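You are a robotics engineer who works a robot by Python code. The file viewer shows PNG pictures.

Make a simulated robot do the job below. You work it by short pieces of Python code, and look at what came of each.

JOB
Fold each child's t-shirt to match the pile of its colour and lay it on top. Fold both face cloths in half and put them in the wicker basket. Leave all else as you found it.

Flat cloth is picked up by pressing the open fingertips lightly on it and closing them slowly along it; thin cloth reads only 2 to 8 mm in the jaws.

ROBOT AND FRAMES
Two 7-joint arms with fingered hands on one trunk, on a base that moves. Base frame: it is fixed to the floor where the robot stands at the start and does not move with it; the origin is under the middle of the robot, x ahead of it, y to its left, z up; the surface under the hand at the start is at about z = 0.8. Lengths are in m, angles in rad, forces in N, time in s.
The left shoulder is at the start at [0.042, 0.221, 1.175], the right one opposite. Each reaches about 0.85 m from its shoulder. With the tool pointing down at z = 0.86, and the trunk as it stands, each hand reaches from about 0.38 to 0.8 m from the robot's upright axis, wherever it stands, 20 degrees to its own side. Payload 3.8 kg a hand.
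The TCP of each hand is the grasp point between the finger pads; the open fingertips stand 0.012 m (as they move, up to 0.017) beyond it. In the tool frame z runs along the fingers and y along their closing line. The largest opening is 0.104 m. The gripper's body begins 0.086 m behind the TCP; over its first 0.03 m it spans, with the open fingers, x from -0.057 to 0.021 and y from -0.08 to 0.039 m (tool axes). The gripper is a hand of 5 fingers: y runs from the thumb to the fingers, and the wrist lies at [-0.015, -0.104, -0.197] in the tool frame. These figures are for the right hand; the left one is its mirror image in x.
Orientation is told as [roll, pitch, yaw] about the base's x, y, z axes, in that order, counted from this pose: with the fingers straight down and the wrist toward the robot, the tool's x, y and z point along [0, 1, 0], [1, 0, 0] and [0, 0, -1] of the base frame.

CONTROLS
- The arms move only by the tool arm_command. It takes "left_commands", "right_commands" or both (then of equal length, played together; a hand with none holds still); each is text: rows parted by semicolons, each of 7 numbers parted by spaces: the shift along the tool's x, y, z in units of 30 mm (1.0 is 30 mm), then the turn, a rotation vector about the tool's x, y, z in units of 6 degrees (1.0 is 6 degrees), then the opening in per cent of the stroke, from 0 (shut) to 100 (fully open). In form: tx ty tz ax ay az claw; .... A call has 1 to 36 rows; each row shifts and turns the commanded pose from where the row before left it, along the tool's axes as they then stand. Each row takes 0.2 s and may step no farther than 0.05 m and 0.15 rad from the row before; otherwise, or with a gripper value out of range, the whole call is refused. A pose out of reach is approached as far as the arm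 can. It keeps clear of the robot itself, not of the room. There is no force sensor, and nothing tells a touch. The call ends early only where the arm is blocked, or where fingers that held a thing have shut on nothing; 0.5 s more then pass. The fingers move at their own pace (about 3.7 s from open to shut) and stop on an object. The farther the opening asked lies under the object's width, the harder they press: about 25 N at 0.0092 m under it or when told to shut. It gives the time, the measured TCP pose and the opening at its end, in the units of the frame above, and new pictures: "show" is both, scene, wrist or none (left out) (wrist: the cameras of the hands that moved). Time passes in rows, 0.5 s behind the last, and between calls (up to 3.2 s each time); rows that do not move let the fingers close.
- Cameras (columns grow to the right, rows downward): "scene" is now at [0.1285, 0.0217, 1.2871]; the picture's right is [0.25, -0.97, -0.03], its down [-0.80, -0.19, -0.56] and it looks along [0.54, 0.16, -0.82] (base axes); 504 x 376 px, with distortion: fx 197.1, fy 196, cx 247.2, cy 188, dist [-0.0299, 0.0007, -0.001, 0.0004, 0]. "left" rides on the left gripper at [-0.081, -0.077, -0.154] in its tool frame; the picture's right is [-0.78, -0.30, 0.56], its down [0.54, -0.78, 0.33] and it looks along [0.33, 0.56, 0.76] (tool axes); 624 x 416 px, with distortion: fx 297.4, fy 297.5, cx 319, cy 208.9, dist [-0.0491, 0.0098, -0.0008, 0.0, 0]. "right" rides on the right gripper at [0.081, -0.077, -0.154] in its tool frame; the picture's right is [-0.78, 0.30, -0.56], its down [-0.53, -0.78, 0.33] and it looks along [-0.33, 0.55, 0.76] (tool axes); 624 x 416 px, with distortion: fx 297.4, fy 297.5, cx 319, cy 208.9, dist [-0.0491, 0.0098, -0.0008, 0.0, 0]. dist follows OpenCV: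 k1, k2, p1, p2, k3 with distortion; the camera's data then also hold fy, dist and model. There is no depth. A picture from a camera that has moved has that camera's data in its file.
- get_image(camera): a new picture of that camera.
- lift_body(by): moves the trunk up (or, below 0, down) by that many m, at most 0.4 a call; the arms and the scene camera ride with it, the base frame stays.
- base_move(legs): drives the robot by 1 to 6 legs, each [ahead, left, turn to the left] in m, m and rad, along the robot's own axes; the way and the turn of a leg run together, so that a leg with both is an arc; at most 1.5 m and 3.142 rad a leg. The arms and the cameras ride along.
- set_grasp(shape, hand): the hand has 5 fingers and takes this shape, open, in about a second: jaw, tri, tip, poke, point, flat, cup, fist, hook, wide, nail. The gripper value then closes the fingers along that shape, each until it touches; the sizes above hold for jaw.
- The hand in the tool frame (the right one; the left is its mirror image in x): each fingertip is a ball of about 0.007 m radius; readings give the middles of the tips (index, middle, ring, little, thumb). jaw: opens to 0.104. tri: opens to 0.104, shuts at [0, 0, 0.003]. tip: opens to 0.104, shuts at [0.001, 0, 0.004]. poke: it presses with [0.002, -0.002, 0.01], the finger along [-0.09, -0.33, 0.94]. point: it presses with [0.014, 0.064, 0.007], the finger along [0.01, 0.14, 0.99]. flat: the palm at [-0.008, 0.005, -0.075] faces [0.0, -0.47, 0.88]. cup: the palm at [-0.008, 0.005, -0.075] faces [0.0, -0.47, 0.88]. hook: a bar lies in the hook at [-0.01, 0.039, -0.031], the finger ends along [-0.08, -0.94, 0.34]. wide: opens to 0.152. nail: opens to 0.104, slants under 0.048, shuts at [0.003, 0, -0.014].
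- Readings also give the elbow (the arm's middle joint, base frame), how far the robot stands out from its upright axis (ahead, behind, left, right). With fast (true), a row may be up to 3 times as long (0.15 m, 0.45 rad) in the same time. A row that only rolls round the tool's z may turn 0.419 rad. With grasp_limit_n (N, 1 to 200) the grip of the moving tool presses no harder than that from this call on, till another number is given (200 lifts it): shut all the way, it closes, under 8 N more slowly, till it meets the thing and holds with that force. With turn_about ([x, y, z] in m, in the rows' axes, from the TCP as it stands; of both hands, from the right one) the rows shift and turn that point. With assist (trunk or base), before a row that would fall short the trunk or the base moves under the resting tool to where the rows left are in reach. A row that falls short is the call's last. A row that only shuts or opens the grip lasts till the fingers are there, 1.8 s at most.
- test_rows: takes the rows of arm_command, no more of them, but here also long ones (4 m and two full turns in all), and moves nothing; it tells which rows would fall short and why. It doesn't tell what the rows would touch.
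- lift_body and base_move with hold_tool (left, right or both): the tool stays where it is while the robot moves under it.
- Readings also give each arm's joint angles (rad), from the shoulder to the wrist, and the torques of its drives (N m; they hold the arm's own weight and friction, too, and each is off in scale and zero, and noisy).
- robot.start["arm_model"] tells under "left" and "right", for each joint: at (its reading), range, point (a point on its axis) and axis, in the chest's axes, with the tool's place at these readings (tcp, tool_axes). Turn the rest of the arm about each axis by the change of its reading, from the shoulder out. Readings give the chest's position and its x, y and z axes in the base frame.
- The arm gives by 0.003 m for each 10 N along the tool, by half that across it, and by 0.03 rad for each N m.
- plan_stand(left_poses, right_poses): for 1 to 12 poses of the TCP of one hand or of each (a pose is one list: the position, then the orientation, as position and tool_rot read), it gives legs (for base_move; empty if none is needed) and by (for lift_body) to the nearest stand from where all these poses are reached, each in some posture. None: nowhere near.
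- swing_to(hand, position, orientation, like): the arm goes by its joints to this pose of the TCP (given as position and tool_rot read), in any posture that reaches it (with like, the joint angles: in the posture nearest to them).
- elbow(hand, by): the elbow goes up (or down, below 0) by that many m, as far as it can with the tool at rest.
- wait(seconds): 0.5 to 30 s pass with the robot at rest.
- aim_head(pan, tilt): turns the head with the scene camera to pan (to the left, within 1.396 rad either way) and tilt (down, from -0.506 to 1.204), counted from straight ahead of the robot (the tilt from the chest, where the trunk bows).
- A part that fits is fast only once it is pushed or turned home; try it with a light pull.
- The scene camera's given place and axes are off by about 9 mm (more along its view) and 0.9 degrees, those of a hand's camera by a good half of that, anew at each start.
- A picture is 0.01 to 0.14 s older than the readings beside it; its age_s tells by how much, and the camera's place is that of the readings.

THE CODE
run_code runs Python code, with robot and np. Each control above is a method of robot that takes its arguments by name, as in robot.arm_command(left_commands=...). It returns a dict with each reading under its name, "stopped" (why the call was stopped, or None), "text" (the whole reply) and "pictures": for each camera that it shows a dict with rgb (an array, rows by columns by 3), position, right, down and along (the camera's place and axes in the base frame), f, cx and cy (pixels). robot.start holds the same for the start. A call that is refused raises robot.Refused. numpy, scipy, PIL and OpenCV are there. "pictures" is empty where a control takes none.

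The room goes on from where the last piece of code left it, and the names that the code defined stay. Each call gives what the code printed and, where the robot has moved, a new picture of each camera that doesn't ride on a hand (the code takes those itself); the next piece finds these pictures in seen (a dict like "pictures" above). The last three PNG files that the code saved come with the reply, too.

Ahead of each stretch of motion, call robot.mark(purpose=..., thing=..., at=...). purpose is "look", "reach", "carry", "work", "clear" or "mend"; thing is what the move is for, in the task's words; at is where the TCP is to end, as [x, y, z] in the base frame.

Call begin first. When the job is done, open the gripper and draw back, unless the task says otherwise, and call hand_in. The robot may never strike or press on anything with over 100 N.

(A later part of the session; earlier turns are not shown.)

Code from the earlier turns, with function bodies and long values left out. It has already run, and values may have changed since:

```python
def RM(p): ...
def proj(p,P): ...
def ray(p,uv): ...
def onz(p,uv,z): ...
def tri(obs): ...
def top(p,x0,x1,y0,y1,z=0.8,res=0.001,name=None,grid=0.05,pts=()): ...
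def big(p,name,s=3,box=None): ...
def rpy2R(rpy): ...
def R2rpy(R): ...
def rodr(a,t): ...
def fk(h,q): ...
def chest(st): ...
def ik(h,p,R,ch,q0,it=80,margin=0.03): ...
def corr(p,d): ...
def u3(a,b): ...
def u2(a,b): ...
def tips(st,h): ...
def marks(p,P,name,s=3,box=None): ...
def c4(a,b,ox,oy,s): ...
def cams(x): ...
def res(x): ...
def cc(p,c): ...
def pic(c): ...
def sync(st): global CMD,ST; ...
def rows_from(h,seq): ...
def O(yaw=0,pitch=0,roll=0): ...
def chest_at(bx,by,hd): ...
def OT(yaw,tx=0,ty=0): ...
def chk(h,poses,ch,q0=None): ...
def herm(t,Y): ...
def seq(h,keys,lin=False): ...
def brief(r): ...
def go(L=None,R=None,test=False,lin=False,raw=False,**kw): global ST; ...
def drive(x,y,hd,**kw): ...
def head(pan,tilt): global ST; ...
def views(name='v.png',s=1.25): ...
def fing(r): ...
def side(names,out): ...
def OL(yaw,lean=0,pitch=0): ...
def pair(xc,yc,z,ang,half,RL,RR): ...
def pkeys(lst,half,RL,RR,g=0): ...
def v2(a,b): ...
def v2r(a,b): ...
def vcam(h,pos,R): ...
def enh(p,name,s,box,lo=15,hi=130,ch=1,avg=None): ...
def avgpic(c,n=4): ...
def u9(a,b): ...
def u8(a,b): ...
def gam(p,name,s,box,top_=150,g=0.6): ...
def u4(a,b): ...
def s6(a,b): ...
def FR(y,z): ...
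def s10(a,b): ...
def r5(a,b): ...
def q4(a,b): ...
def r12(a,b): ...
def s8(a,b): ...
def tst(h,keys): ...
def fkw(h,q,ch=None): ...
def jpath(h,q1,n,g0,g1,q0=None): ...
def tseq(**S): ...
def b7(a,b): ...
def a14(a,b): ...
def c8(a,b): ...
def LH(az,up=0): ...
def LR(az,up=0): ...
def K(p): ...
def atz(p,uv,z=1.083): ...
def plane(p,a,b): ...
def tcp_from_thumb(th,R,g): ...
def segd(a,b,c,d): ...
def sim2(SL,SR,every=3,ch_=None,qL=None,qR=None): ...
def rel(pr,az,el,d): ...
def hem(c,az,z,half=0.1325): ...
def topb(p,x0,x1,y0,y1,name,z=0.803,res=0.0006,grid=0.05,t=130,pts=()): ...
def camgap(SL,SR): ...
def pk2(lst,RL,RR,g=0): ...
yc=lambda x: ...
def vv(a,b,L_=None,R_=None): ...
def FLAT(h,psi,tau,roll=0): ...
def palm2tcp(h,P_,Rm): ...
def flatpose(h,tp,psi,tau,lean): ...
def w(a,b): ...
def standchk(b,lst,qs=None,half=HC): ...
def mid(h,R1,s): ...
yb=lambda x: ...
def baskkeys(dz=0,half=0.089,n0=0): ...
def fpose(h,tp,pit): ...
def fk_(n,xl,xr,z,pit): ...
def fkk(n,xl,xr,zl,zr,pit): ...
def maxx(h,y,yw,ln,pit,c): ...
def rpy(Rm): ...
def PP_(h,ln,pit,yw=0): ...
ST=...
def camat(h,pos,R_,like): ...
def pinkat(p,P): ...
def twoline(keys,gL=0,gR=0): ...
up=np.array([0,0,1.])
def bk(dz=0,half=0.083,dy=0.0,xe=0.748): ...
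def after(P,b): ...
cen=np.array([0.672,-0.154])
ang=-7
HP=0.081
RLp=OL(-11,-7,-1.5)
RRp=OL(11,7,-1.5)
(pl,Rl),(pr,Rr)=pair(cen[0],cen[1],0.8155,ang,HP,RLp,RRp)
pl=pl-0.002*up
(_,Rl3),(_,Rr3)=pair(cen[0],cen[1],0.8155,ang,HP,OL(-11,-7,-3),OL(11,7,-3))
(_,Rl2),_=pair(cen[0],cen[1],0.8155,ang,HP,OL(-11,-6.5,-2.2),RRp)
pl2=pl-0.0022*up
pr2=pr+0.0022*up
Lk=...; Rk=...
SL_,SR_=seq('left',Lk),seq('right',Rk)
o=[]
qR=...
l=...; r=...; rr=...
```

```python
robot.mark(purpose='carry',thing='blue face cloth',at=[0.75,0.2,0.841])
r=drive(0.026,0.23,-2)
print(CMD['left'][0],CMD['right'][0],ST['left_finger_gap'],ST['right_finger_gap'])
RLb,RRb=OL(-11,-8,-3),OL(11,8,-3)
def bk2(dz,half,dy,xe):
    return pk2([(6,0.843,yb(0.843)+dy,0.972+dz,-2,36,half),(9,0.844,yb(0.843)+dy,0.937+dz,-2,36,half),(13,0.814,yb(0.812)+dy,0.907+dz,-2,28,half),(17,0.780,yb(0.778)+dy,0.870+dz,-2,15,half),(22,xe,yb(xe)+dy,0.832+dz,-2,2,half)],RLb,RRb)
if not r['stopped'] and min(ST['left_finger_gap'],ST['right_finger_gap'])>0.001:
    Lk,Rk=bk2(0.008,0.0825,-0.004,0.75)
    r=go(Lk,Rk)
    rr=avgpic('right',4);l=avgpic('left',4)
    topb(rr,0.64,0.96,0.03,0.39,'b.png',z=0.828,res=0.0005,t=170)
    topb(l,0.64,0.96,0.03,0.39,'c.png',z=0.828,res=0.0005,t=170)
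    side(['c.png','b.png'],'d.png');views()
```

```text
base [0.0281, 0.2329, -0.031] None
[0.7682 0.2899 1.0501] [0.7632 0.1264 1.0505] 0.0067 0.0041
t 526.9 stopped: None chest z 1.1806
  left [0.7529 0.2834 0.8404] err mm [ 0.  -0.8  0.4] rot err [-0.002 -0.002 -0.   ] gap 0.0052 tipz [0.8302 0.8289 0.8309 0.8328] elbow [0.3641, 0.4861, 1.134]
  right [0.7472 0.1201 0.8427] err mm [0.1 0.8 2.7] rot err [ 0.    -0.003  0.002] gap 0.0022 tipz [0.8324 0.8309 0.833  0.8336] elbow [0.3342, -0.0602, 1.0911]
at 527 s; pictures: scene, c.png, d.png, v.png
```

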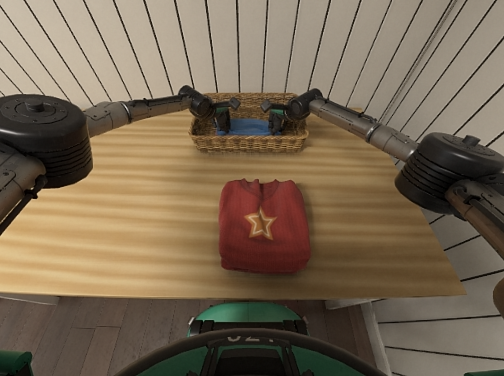

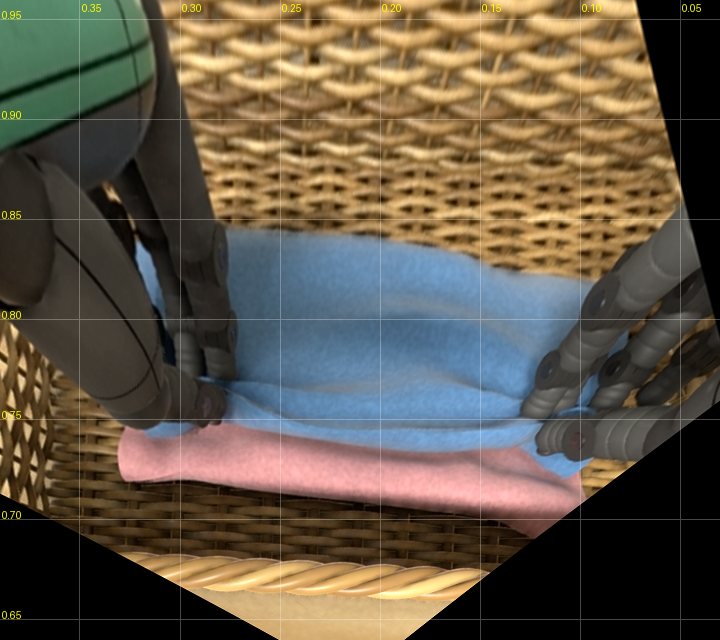

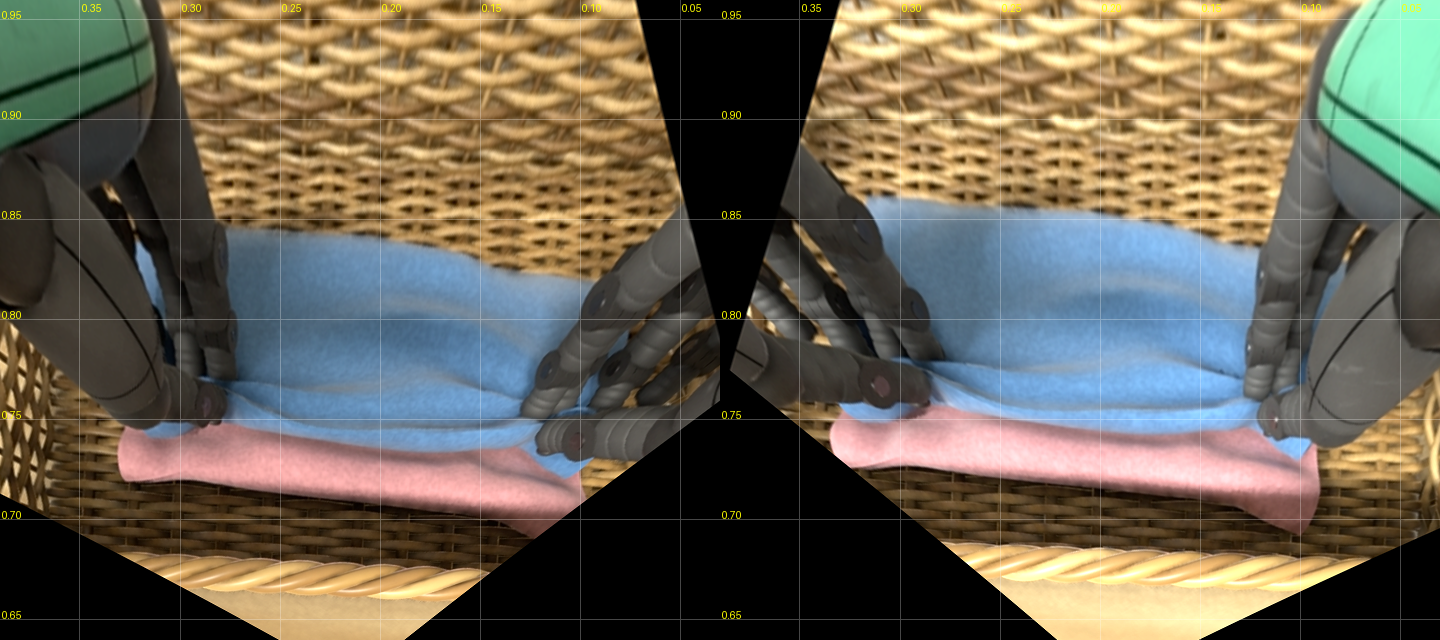

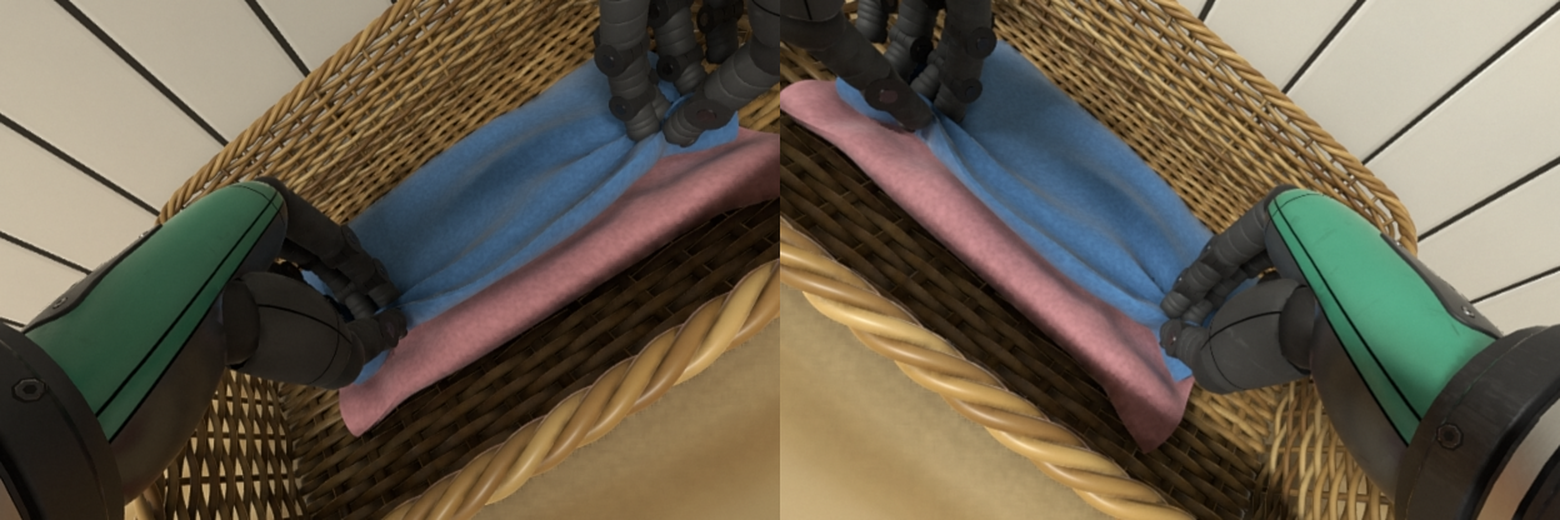

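```python
rr=avgpic('right',8);l=avgpic('left',8)
gam(rr,'a.png',5,(130,10,380,280),130,0.9)
gam(l,'b.png',5,(260,20,560,270),130,0.9)
```

```text
at 527 s; pictures: a.png, b.png
```

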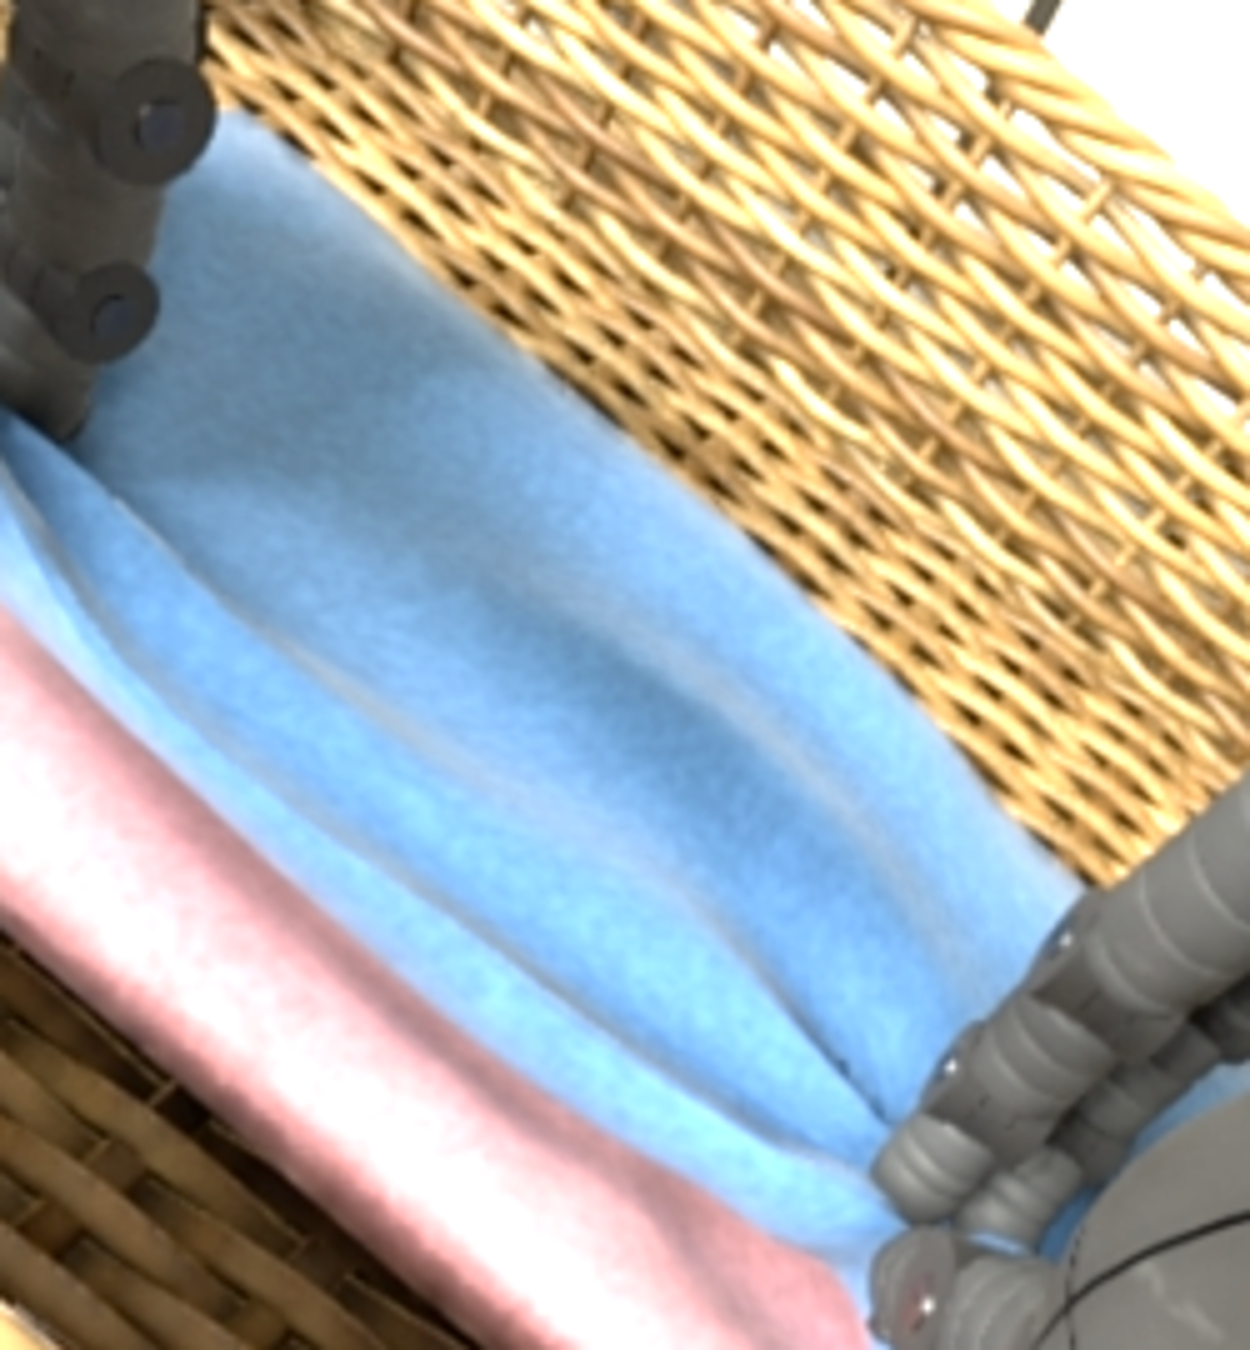

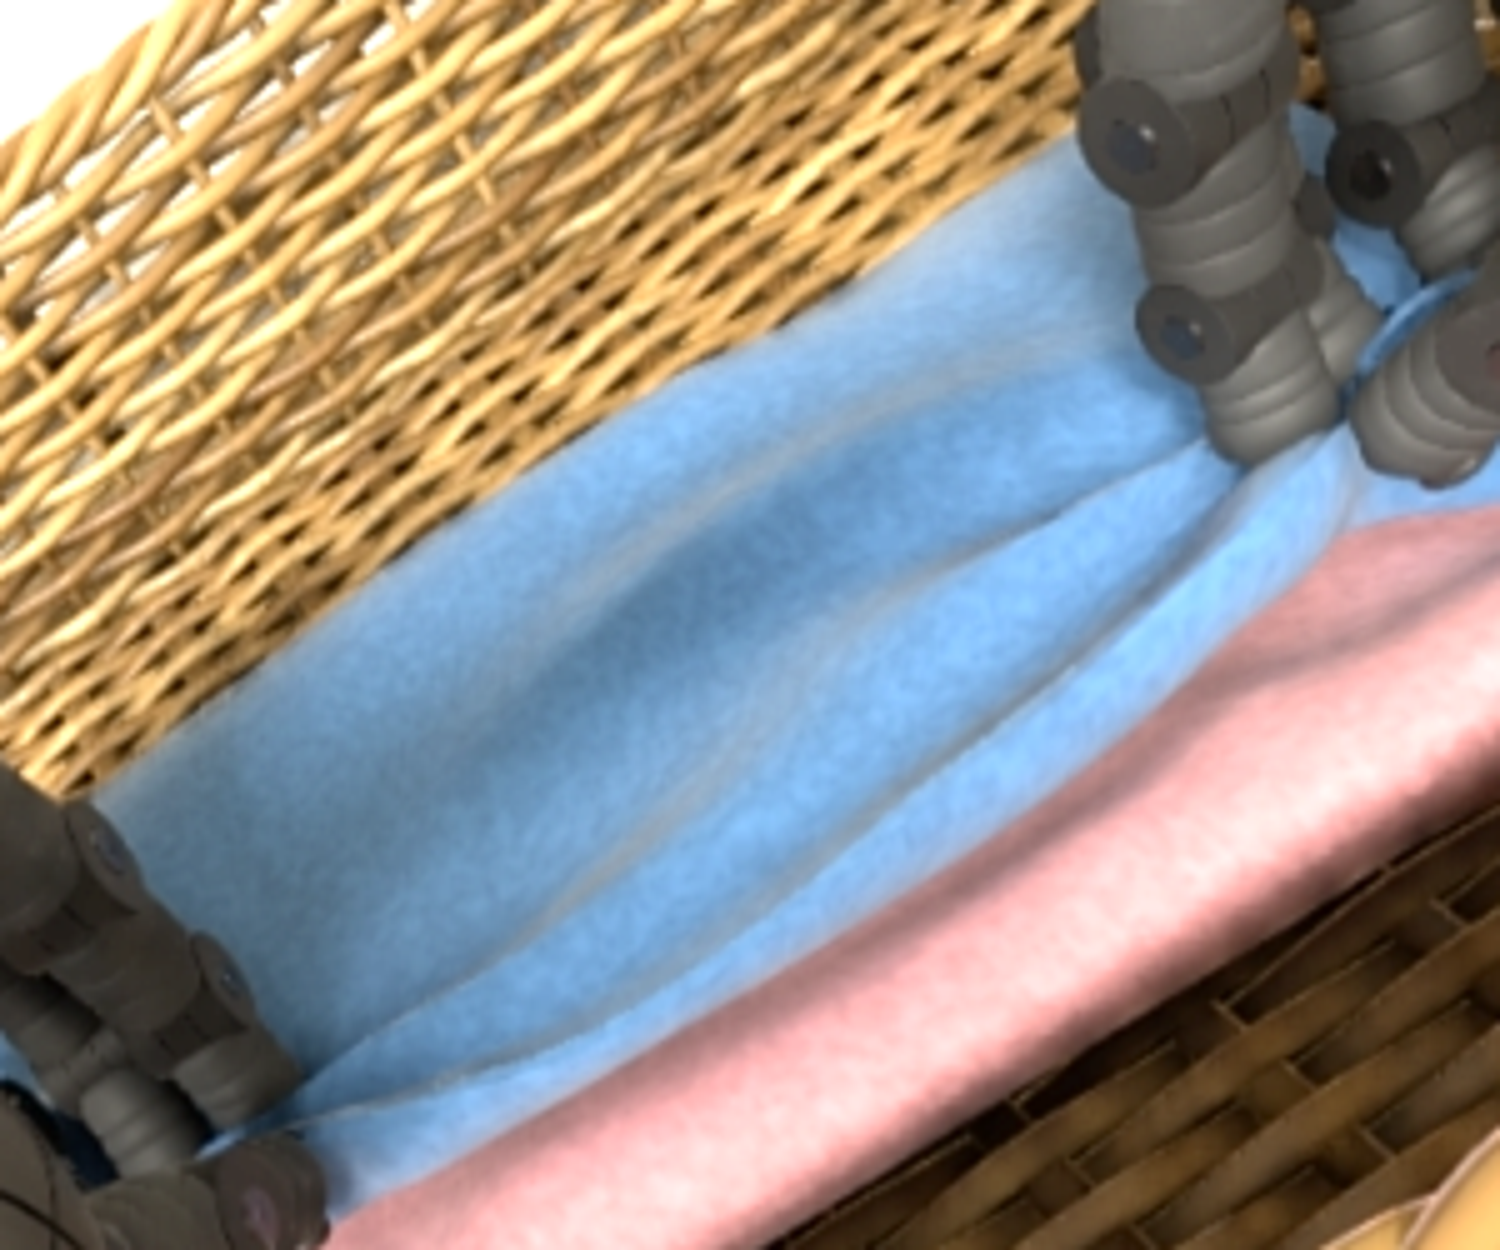

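```python
dy=-0.004;half=0.0825
Lk,Rk=pk2([(5,0.772,yb(0.772)+dy,0.878,-2,13,half),(10,0.808,yb(0.808)+dy,0.922,-2,26,half),(15,0.846,yb(0.846)+dy,0.968,-2,36,half)],RLb,RRb)
robot.mark(purpose='mend',thing='blue face cloth',at=[0.846,0.198,0.968])
r=go(Lk,Rk)
l,rr=views()
p=avgpic('scene',4);gam(p,'a.png',7,(180,60,320,165),170,0.8)
```

```text
t 530.5 stopped: None chest z 1.181
  left [0.849  0.2801 0.9672] err mm [ 0.1 -0.7 -0.8] rot err [ 0.002  0.002 -0.002] gap 0.0048 tipz [0.9658 0.9643 0.964  0.9599] elbow [0.364, 0.4841, 1.128]
  right [0.8432 0.1166 0.968 ] err mm [0.1 0.7 0. ] rot err [0.003 0.005 0.003] gap 0.0015 tipz [0.9646 0.9642 0.9628 0.959 ] elbow [0.3379, -0.05, 1.098]
at 531 s; pictures: scene, v.png, a.png
```

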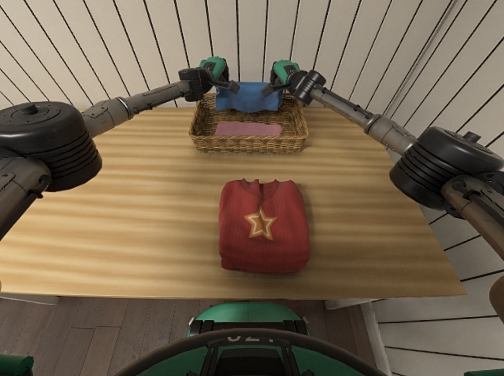

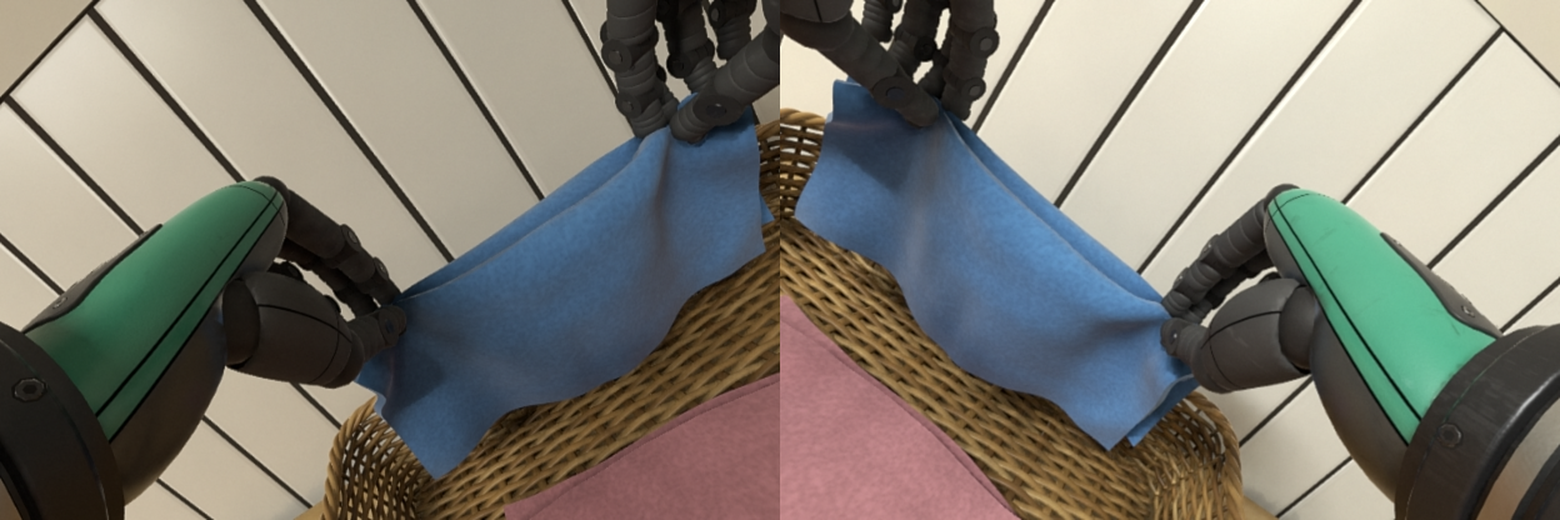

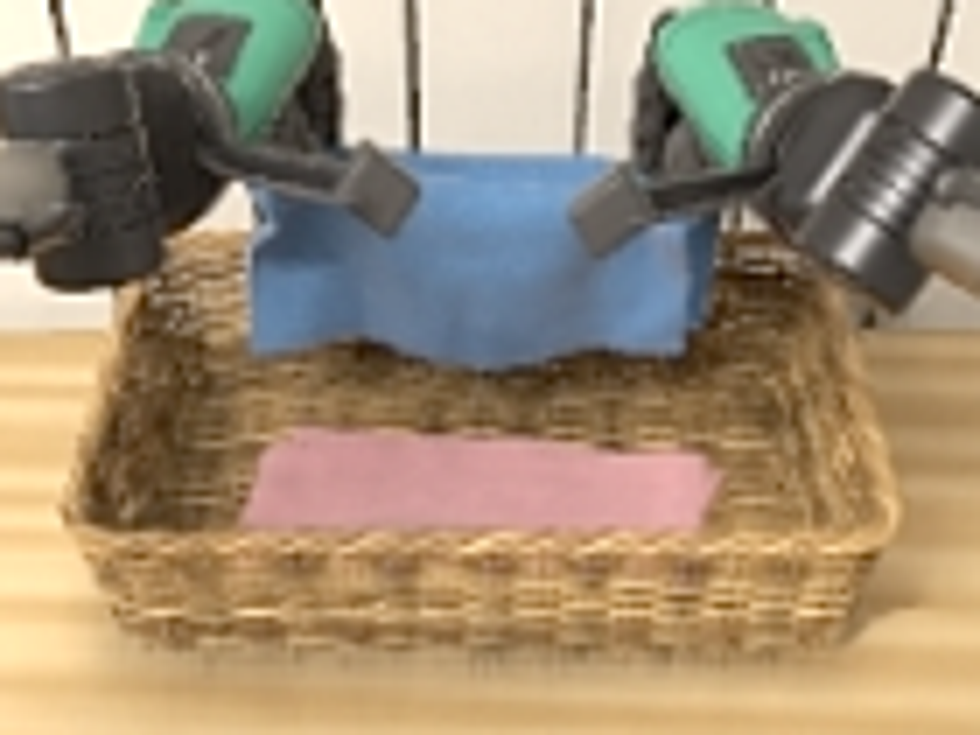

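```python
EL=np.array([(435,478),(490,425),(510,410),(560,400),(600,385),(640,362),(665,335),(690,297),(720,275),(764,248)])/1.25
ER=np.array([(15,218),(50,245),(100,263),(122,290),(135,320),(175,365),(220,388),(255,393),(285,405),(329,452)])/1.25
def dens(E,n=120):
    s=np.r_[0,np.cumsum(np.linalg.norm(np.diff(E,axis=0),axis=1))];t=np.linspace(0,s[-1],n);return np.c_[np.interp(t,s,E[:,0]),np.interp(t,s,E[:,1])]
print('Lc',tri([(l,EL[0]),(rr,ER[0])]),'Rc',tri([(l,EL[-1]),(rr,ER[-1])]),'farR',tri([(l,(620,176)),(rr,(282,356))]))
ES=np.array([(252,352),(310,350),(365,340),(400,355),(440,365),(490,370),(550,358),(595,347),(640,352),(685,353)])/7+np.array([180,60])
DS=dens(ES);
for name,cam,E in (('L',l,EL),('R',rr,ER)):
    out=[]
    for uv in E:
        best=min((tri([(cam,uv),(p,s_)]) for s_ in DS[::2]),key=lambda t:sum(t[1]));out.append(np.round(best[0],3).tolist())
    print(name,out)
print('pink far edge',onz(p,(180+290/7,60+430/7),0.823),onz(p,(180+500/7,60+438/7),0.823),onz(p,(180+700/7,60+455/7),0.823))
```

```text
Lc (array([0.868 , 0.3279, 0.8586]), [6.099348026509459, 7.0211411719252705]) Rc (array([0.8577, 0.0877, 0.859 ]), [5.390195011887028, 4.705327649540176]) farR (array([0.8507, 0.0825, 0.8784]), [7.702625260429827, 6.685491613528374])
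L [[0.866, 0.329, 0.854], [0.892, 0.284, 0.84], [0.882, 0.264, 0.848], [0.866, 0.235, 0.847], [0.856, 0.211, 0.848], [0.846, 0.187, 0.854], [0.847, 0.166, 0.857], [0.859, 0.137, 0.857], [0.872, 0.106, 0.844], [0.856, 0.088, 0.855]]
R [[0.875, 0.331, 0.853], [0.903, 0.325, 0.831], [0.963, 0.323, 0.792], [0.905, 0.268, 0.834], [0.89, 0.244, 0.833], [0.879, 0.202, 0.831], [0.881, 0.168, 0.834], [0.919, 0.146, 0.814], [0.929, 0.119, 0.811], [0.884, 0.08, 0.837]]
pink far edge [[0.8365 0.3093 0.823 ]] [[0.8243 0.1907 0.823 ]] [[0.8048 0.0802 0.823 ]]
at 531 s; pictures: none, as the robot has not moved
```

```python
Lk,Rk=pk2([(4,0.846,yb(0.846)+dy,0.936,-2,36,half),(8,0.818,yb(0.818)+dy,0.923,-2,30,half),(12,0.788,yb(0.788)+dy,0.903,-2,21,half),(16,0.762,yb(0.762)+dy,0.875,-2,11,half),(20,0.744,yb(0.744)+dy,0.845,-2,2,half)],RLb,RRb)
robot.mark(purpose='carry',thing='blue face cloth',at=[0.744,0.2,0.845])
r=go(Lk,Rk)
rr=avgpic('right',5);l=avgpic('left',5)
topb(rr,0.64,0.96,0.03,0.39,'b.png',z=0.828,res=0.0005,t=170)
topb(l,0.64,0.96,0.03,0.39,'c.png',z=0.828,res=0.0005,t=170)
side(['c.png','b.png'],'d.png')
gam(rr,'a.png',4,(130,10,380,280),130,0.9)
gam(l,'b.png',4,(260,20,560,290),130,0.9)
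side(['b.png','a.png'],'e.png');views()
```

```text
t 535.9 stopped: None chest z 1.1802
  left [0.7463 0.2842 0.8444] err mm [-0.6 -0.2 -0.6] rot err [-0.004 -0.004 -0.002] gap 0.0037 tipz [0.8342 0.8341 0.8347 0.8372] elbow [0.364, 0.4959, 1.1431]
  right [0.7405 0.1199 0.846 ] err mm [-0.6  0.4  1. ] rot err [ 0.001 -0.001  0.001] gap 0.0019 tipz [0.8355 0.8335 0.8359 0.8374] elbow [0.3319, -0.072, 1.0941]
at 536 s; pictures: scene, a.png, b.png, v.png
```

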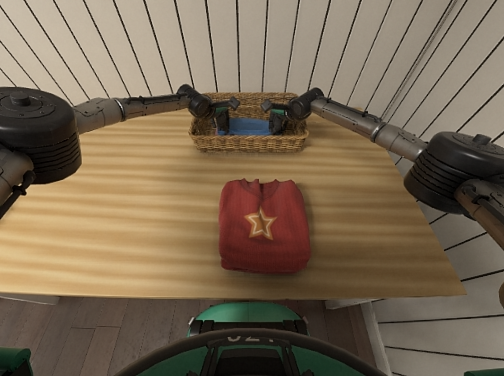

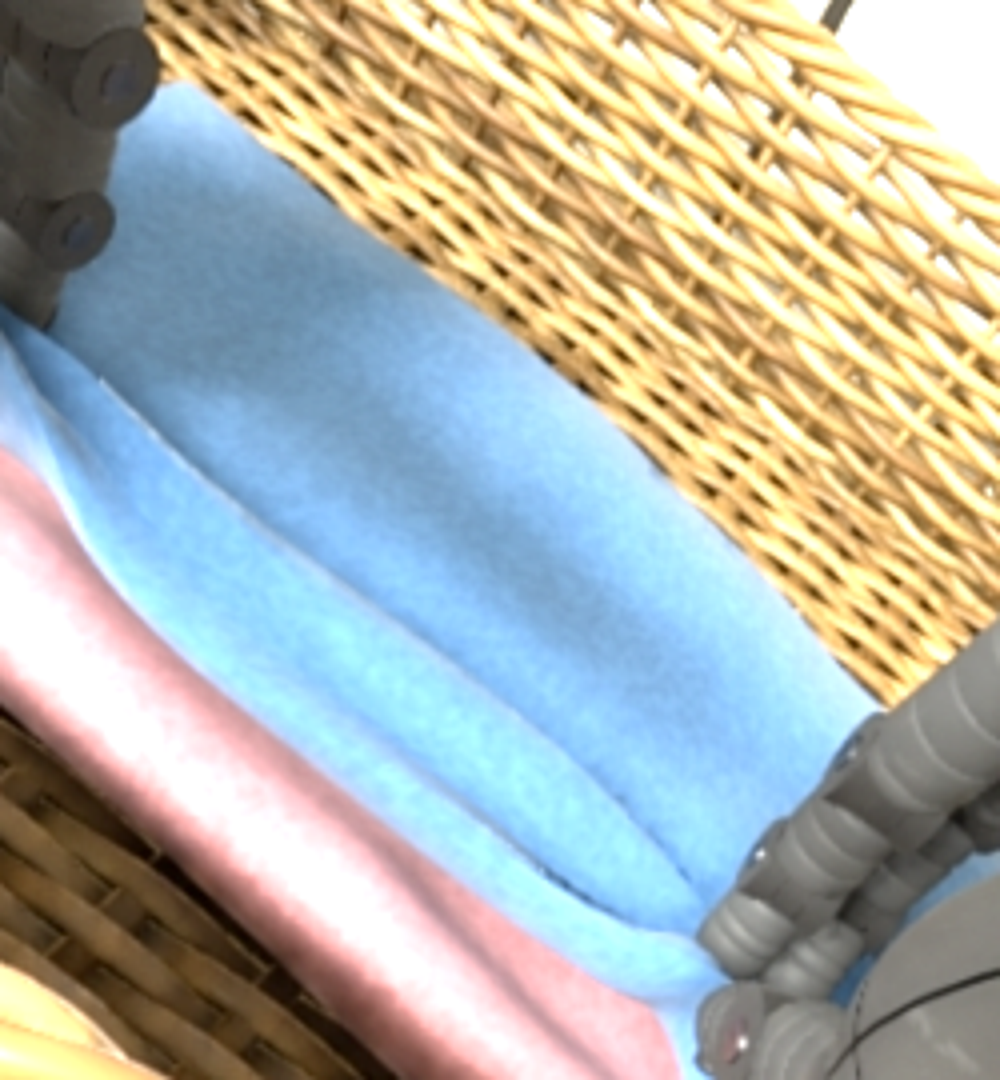

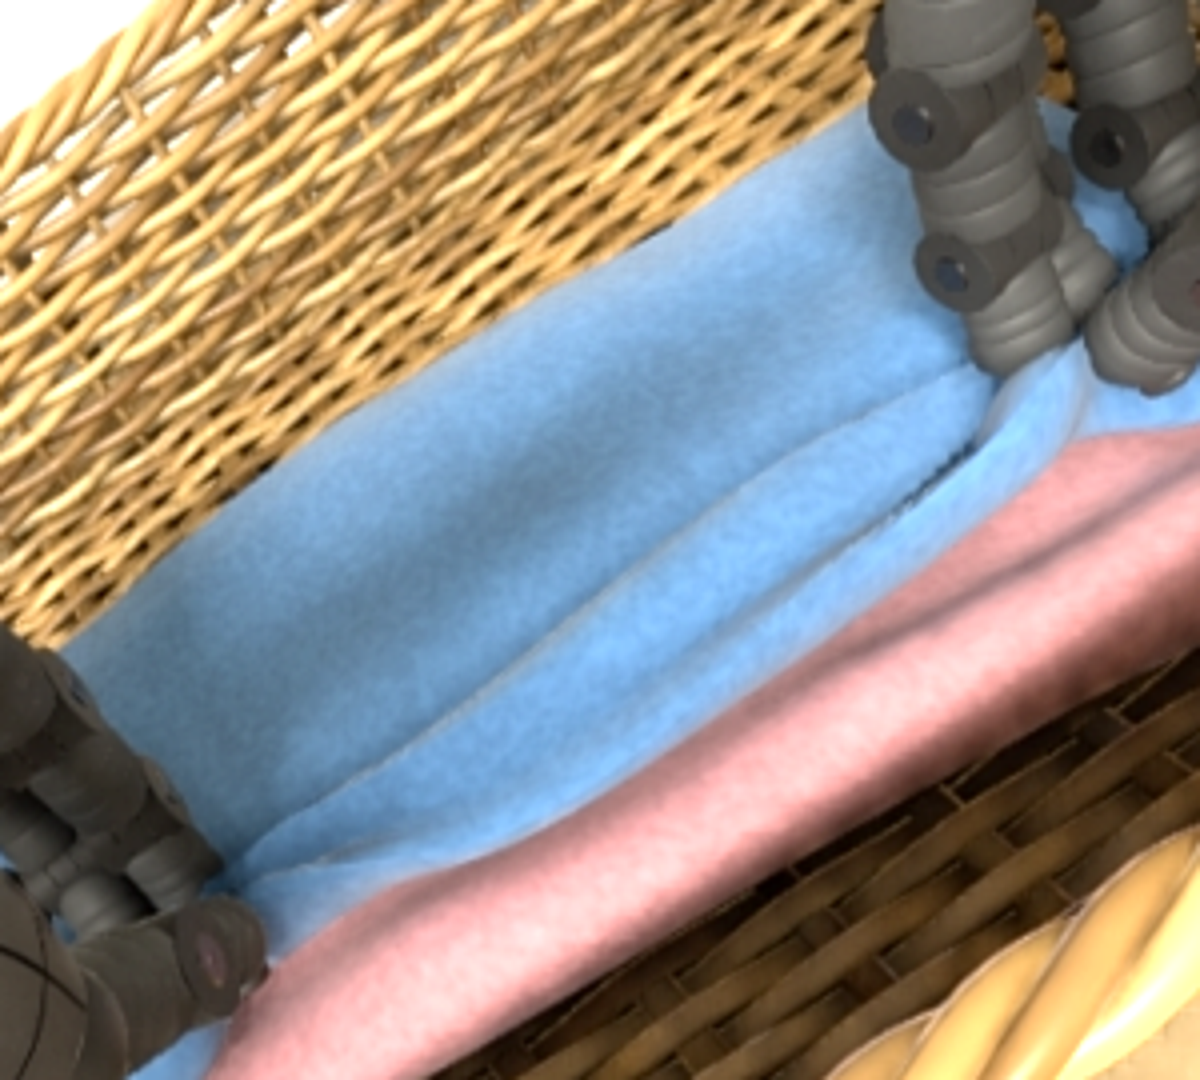

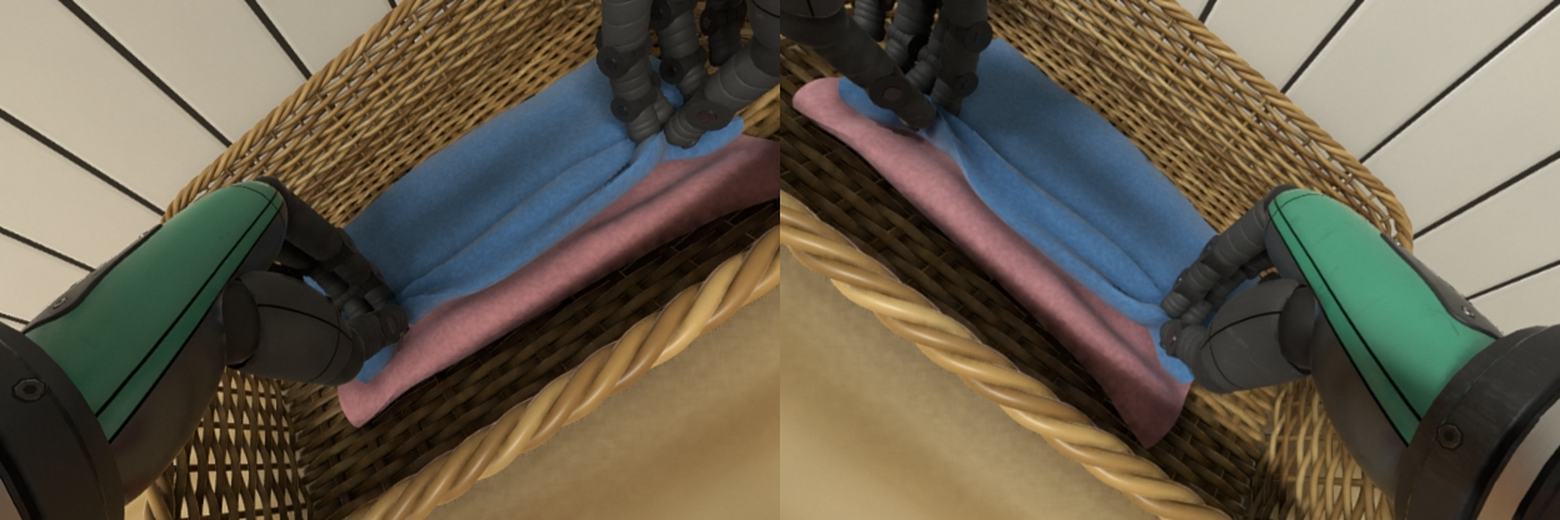

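```python
Lk,Rk=pk2([(2,0.743,yb(0.743)+dy,0.852,-2,2,half),(8,0.741,yb(0.741)+dy,0.863,-2,2,half),(10,0.741,yb(0.741)+dy,0.868,-2,2,half),(15,0.741,yb(0.741)+dy,0.905,-2,3,0.084)],RLb,RRb)
gs=[8,36,38,42]
Lk=[(k[0],k[1],k[2],g) for k,g in zip(Lk,gs)];Rk=[(k[0],k[1],k[2],g) for k,g in zip(Rk,gs)]
robot.mark(purpose='clear',thing='blue face cloth',at=[0.741,0.2,0.905])
r=go(Lk,Rk)
rr=avgpic('right',5);l=avgpic('left',5)
topb(rr,0.64,0.96,0.03,0.39,'b.png',z=0.83,res=0.0005,t=170)
topb(l,0.64,0.96,0.03,0.39,'c.png',z=0.83,res=0.0005,t=170)
side(['c.png','b.png'],'d.png');views()
```

```text
t 539.9 stopped: None chest z 1.1798
  left [0.7437 0.2861 0.9047] err mm [-0.2  0.1 -0.3] rot err [-0.004  0.004 -0.   ] gap 0.0422 tipz [0.8966 0.8952 0.8974 0.8914] elbow [0.363, 0.5169, 1.1821]
  right [0.7374 0.1197 0.9049] err mm [-0.7  1.6 -0.1] rot err [ 0.001 -0.002 -0.   ] gap 0.0425 tipz [0.898  0.8952 0.8973 0.8922] elbow [0.331, -0.0931, 1.12]
at 540 s; pictures: scene, c.png, d.png, v.png
```

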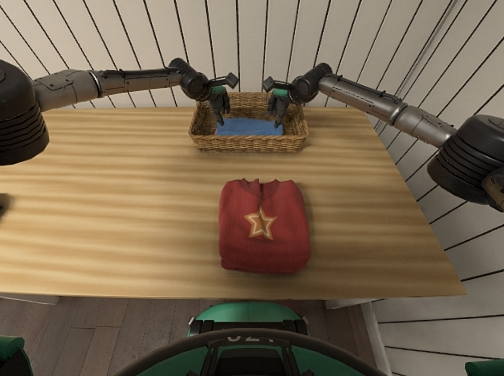

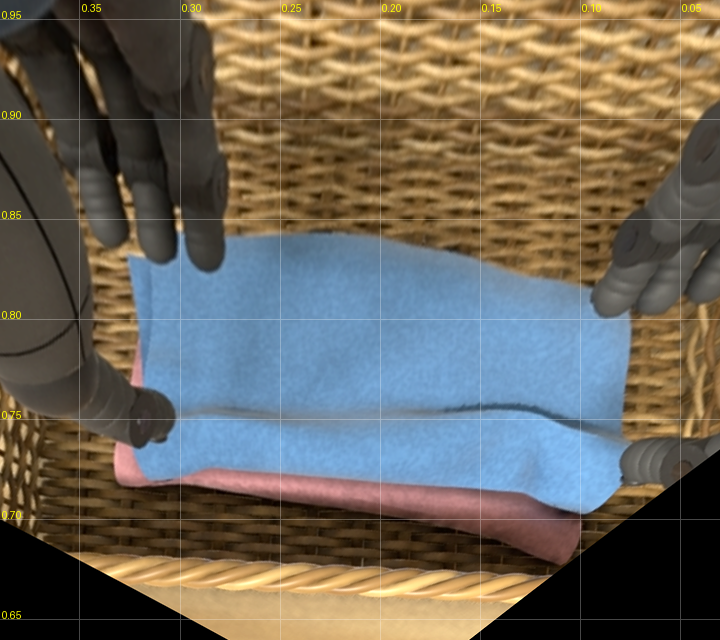

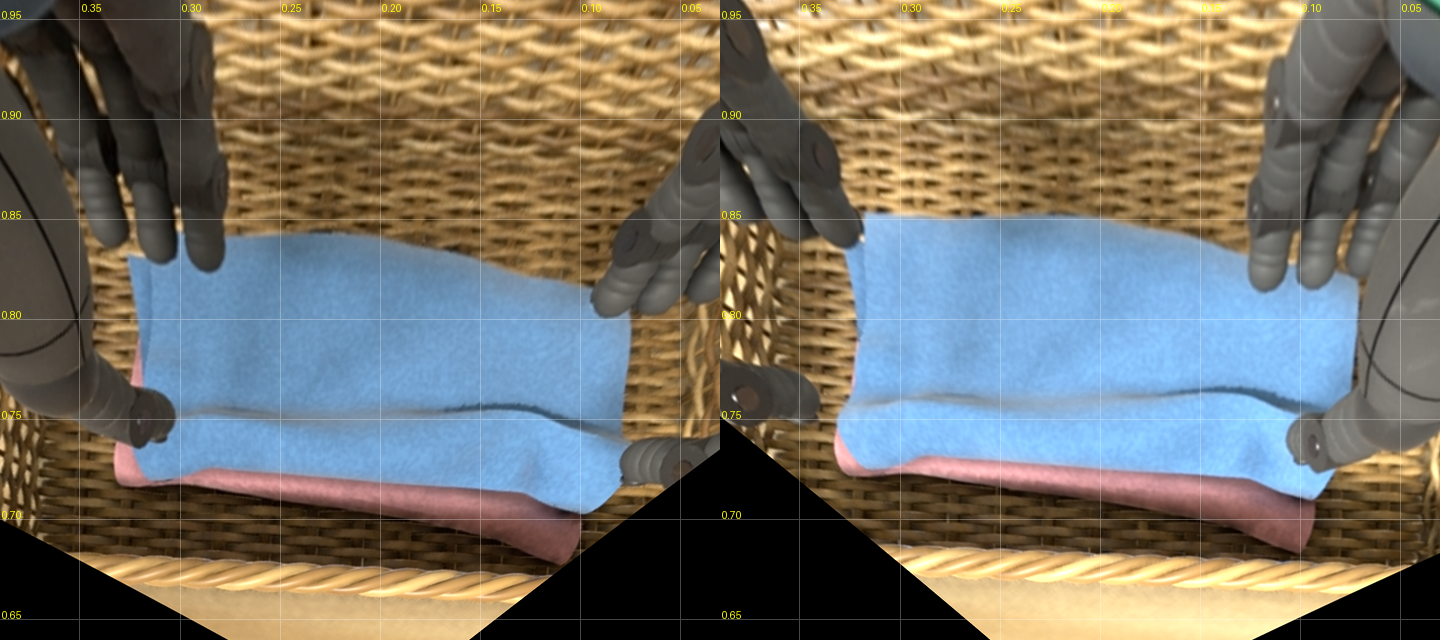

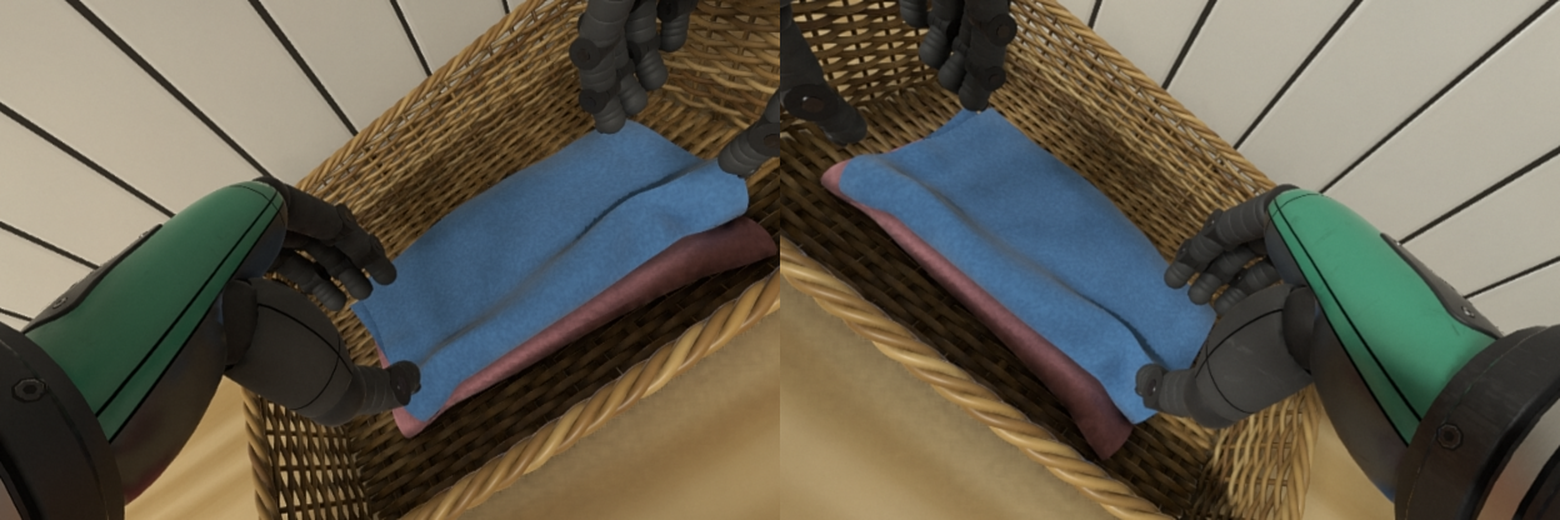

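```python
robot.mark(purpose='clear',thing='face cloths',at=[0.66,0.2,1.0])
Lk=[(5,(0.735,0.305,0.965),OL(-13,-8,-8),62),(15,(0.68,0.47,1.0),OL(-14,-4,-6),100)]
Rk=[(5,(0.73,0.10,0.965),OL(9,8,-8),62),(15,(0.67,-0.07,1.0),OL(12,4,-6),100)]
r=go(Lk,Rk)
l,rr=views()
rr=avgpic('right',6);l=avgpic('left',6)
for c_,nm in ((rr,'a.png'),(l,'b.png')):
    uv=proj(c_,[(0.68,0.06,0.82),(0.87,0.06,0.82),(0.87,0.34,0.84),(0.68,0.34,0.84)]);print(np.round(uv))
    bx_=(int(max(0,uv[:,0].min()-10)),int(max(0,uv[:,1].min()-10)),int(min(624,uv[:,0].max()+10)),int(min(416,uv[:,1].max()+10)))
    gam(c_,nm,6,bx_,160,0.8)
```

```text
t 543.4 stopped: None chest z 1.1802
  left [0.6797 0.4704 0.9997] err mm [-0.3  0.4 -0.3] rot err [-0.002  0.004  0.002] gap 0.0969 tipz [0.9954 0.9945 0.9965 0.9848] elbow [0.2699, 0.6671, 1.2289]
  right [ 0.6692 -0.0693  0.9998] err mm [-0.8  0.7 -0.2] rot err [ 0.003  0.002 -0.001] gap 0.098 tipz [0.9963 0.9939 0.9973 0.9847] elbow [0.24, -0.2219, 1.1581]
[[ 139.  230.]
 [ 243.  145.]
 [  88.   -3.]
 [-107.   24.]]
[[728.  41.]
 [543.  11.]
 [385. 138.]
 [496. 225.]]
at 544 s; pictures: scene, v.png, a.png, b.png
```

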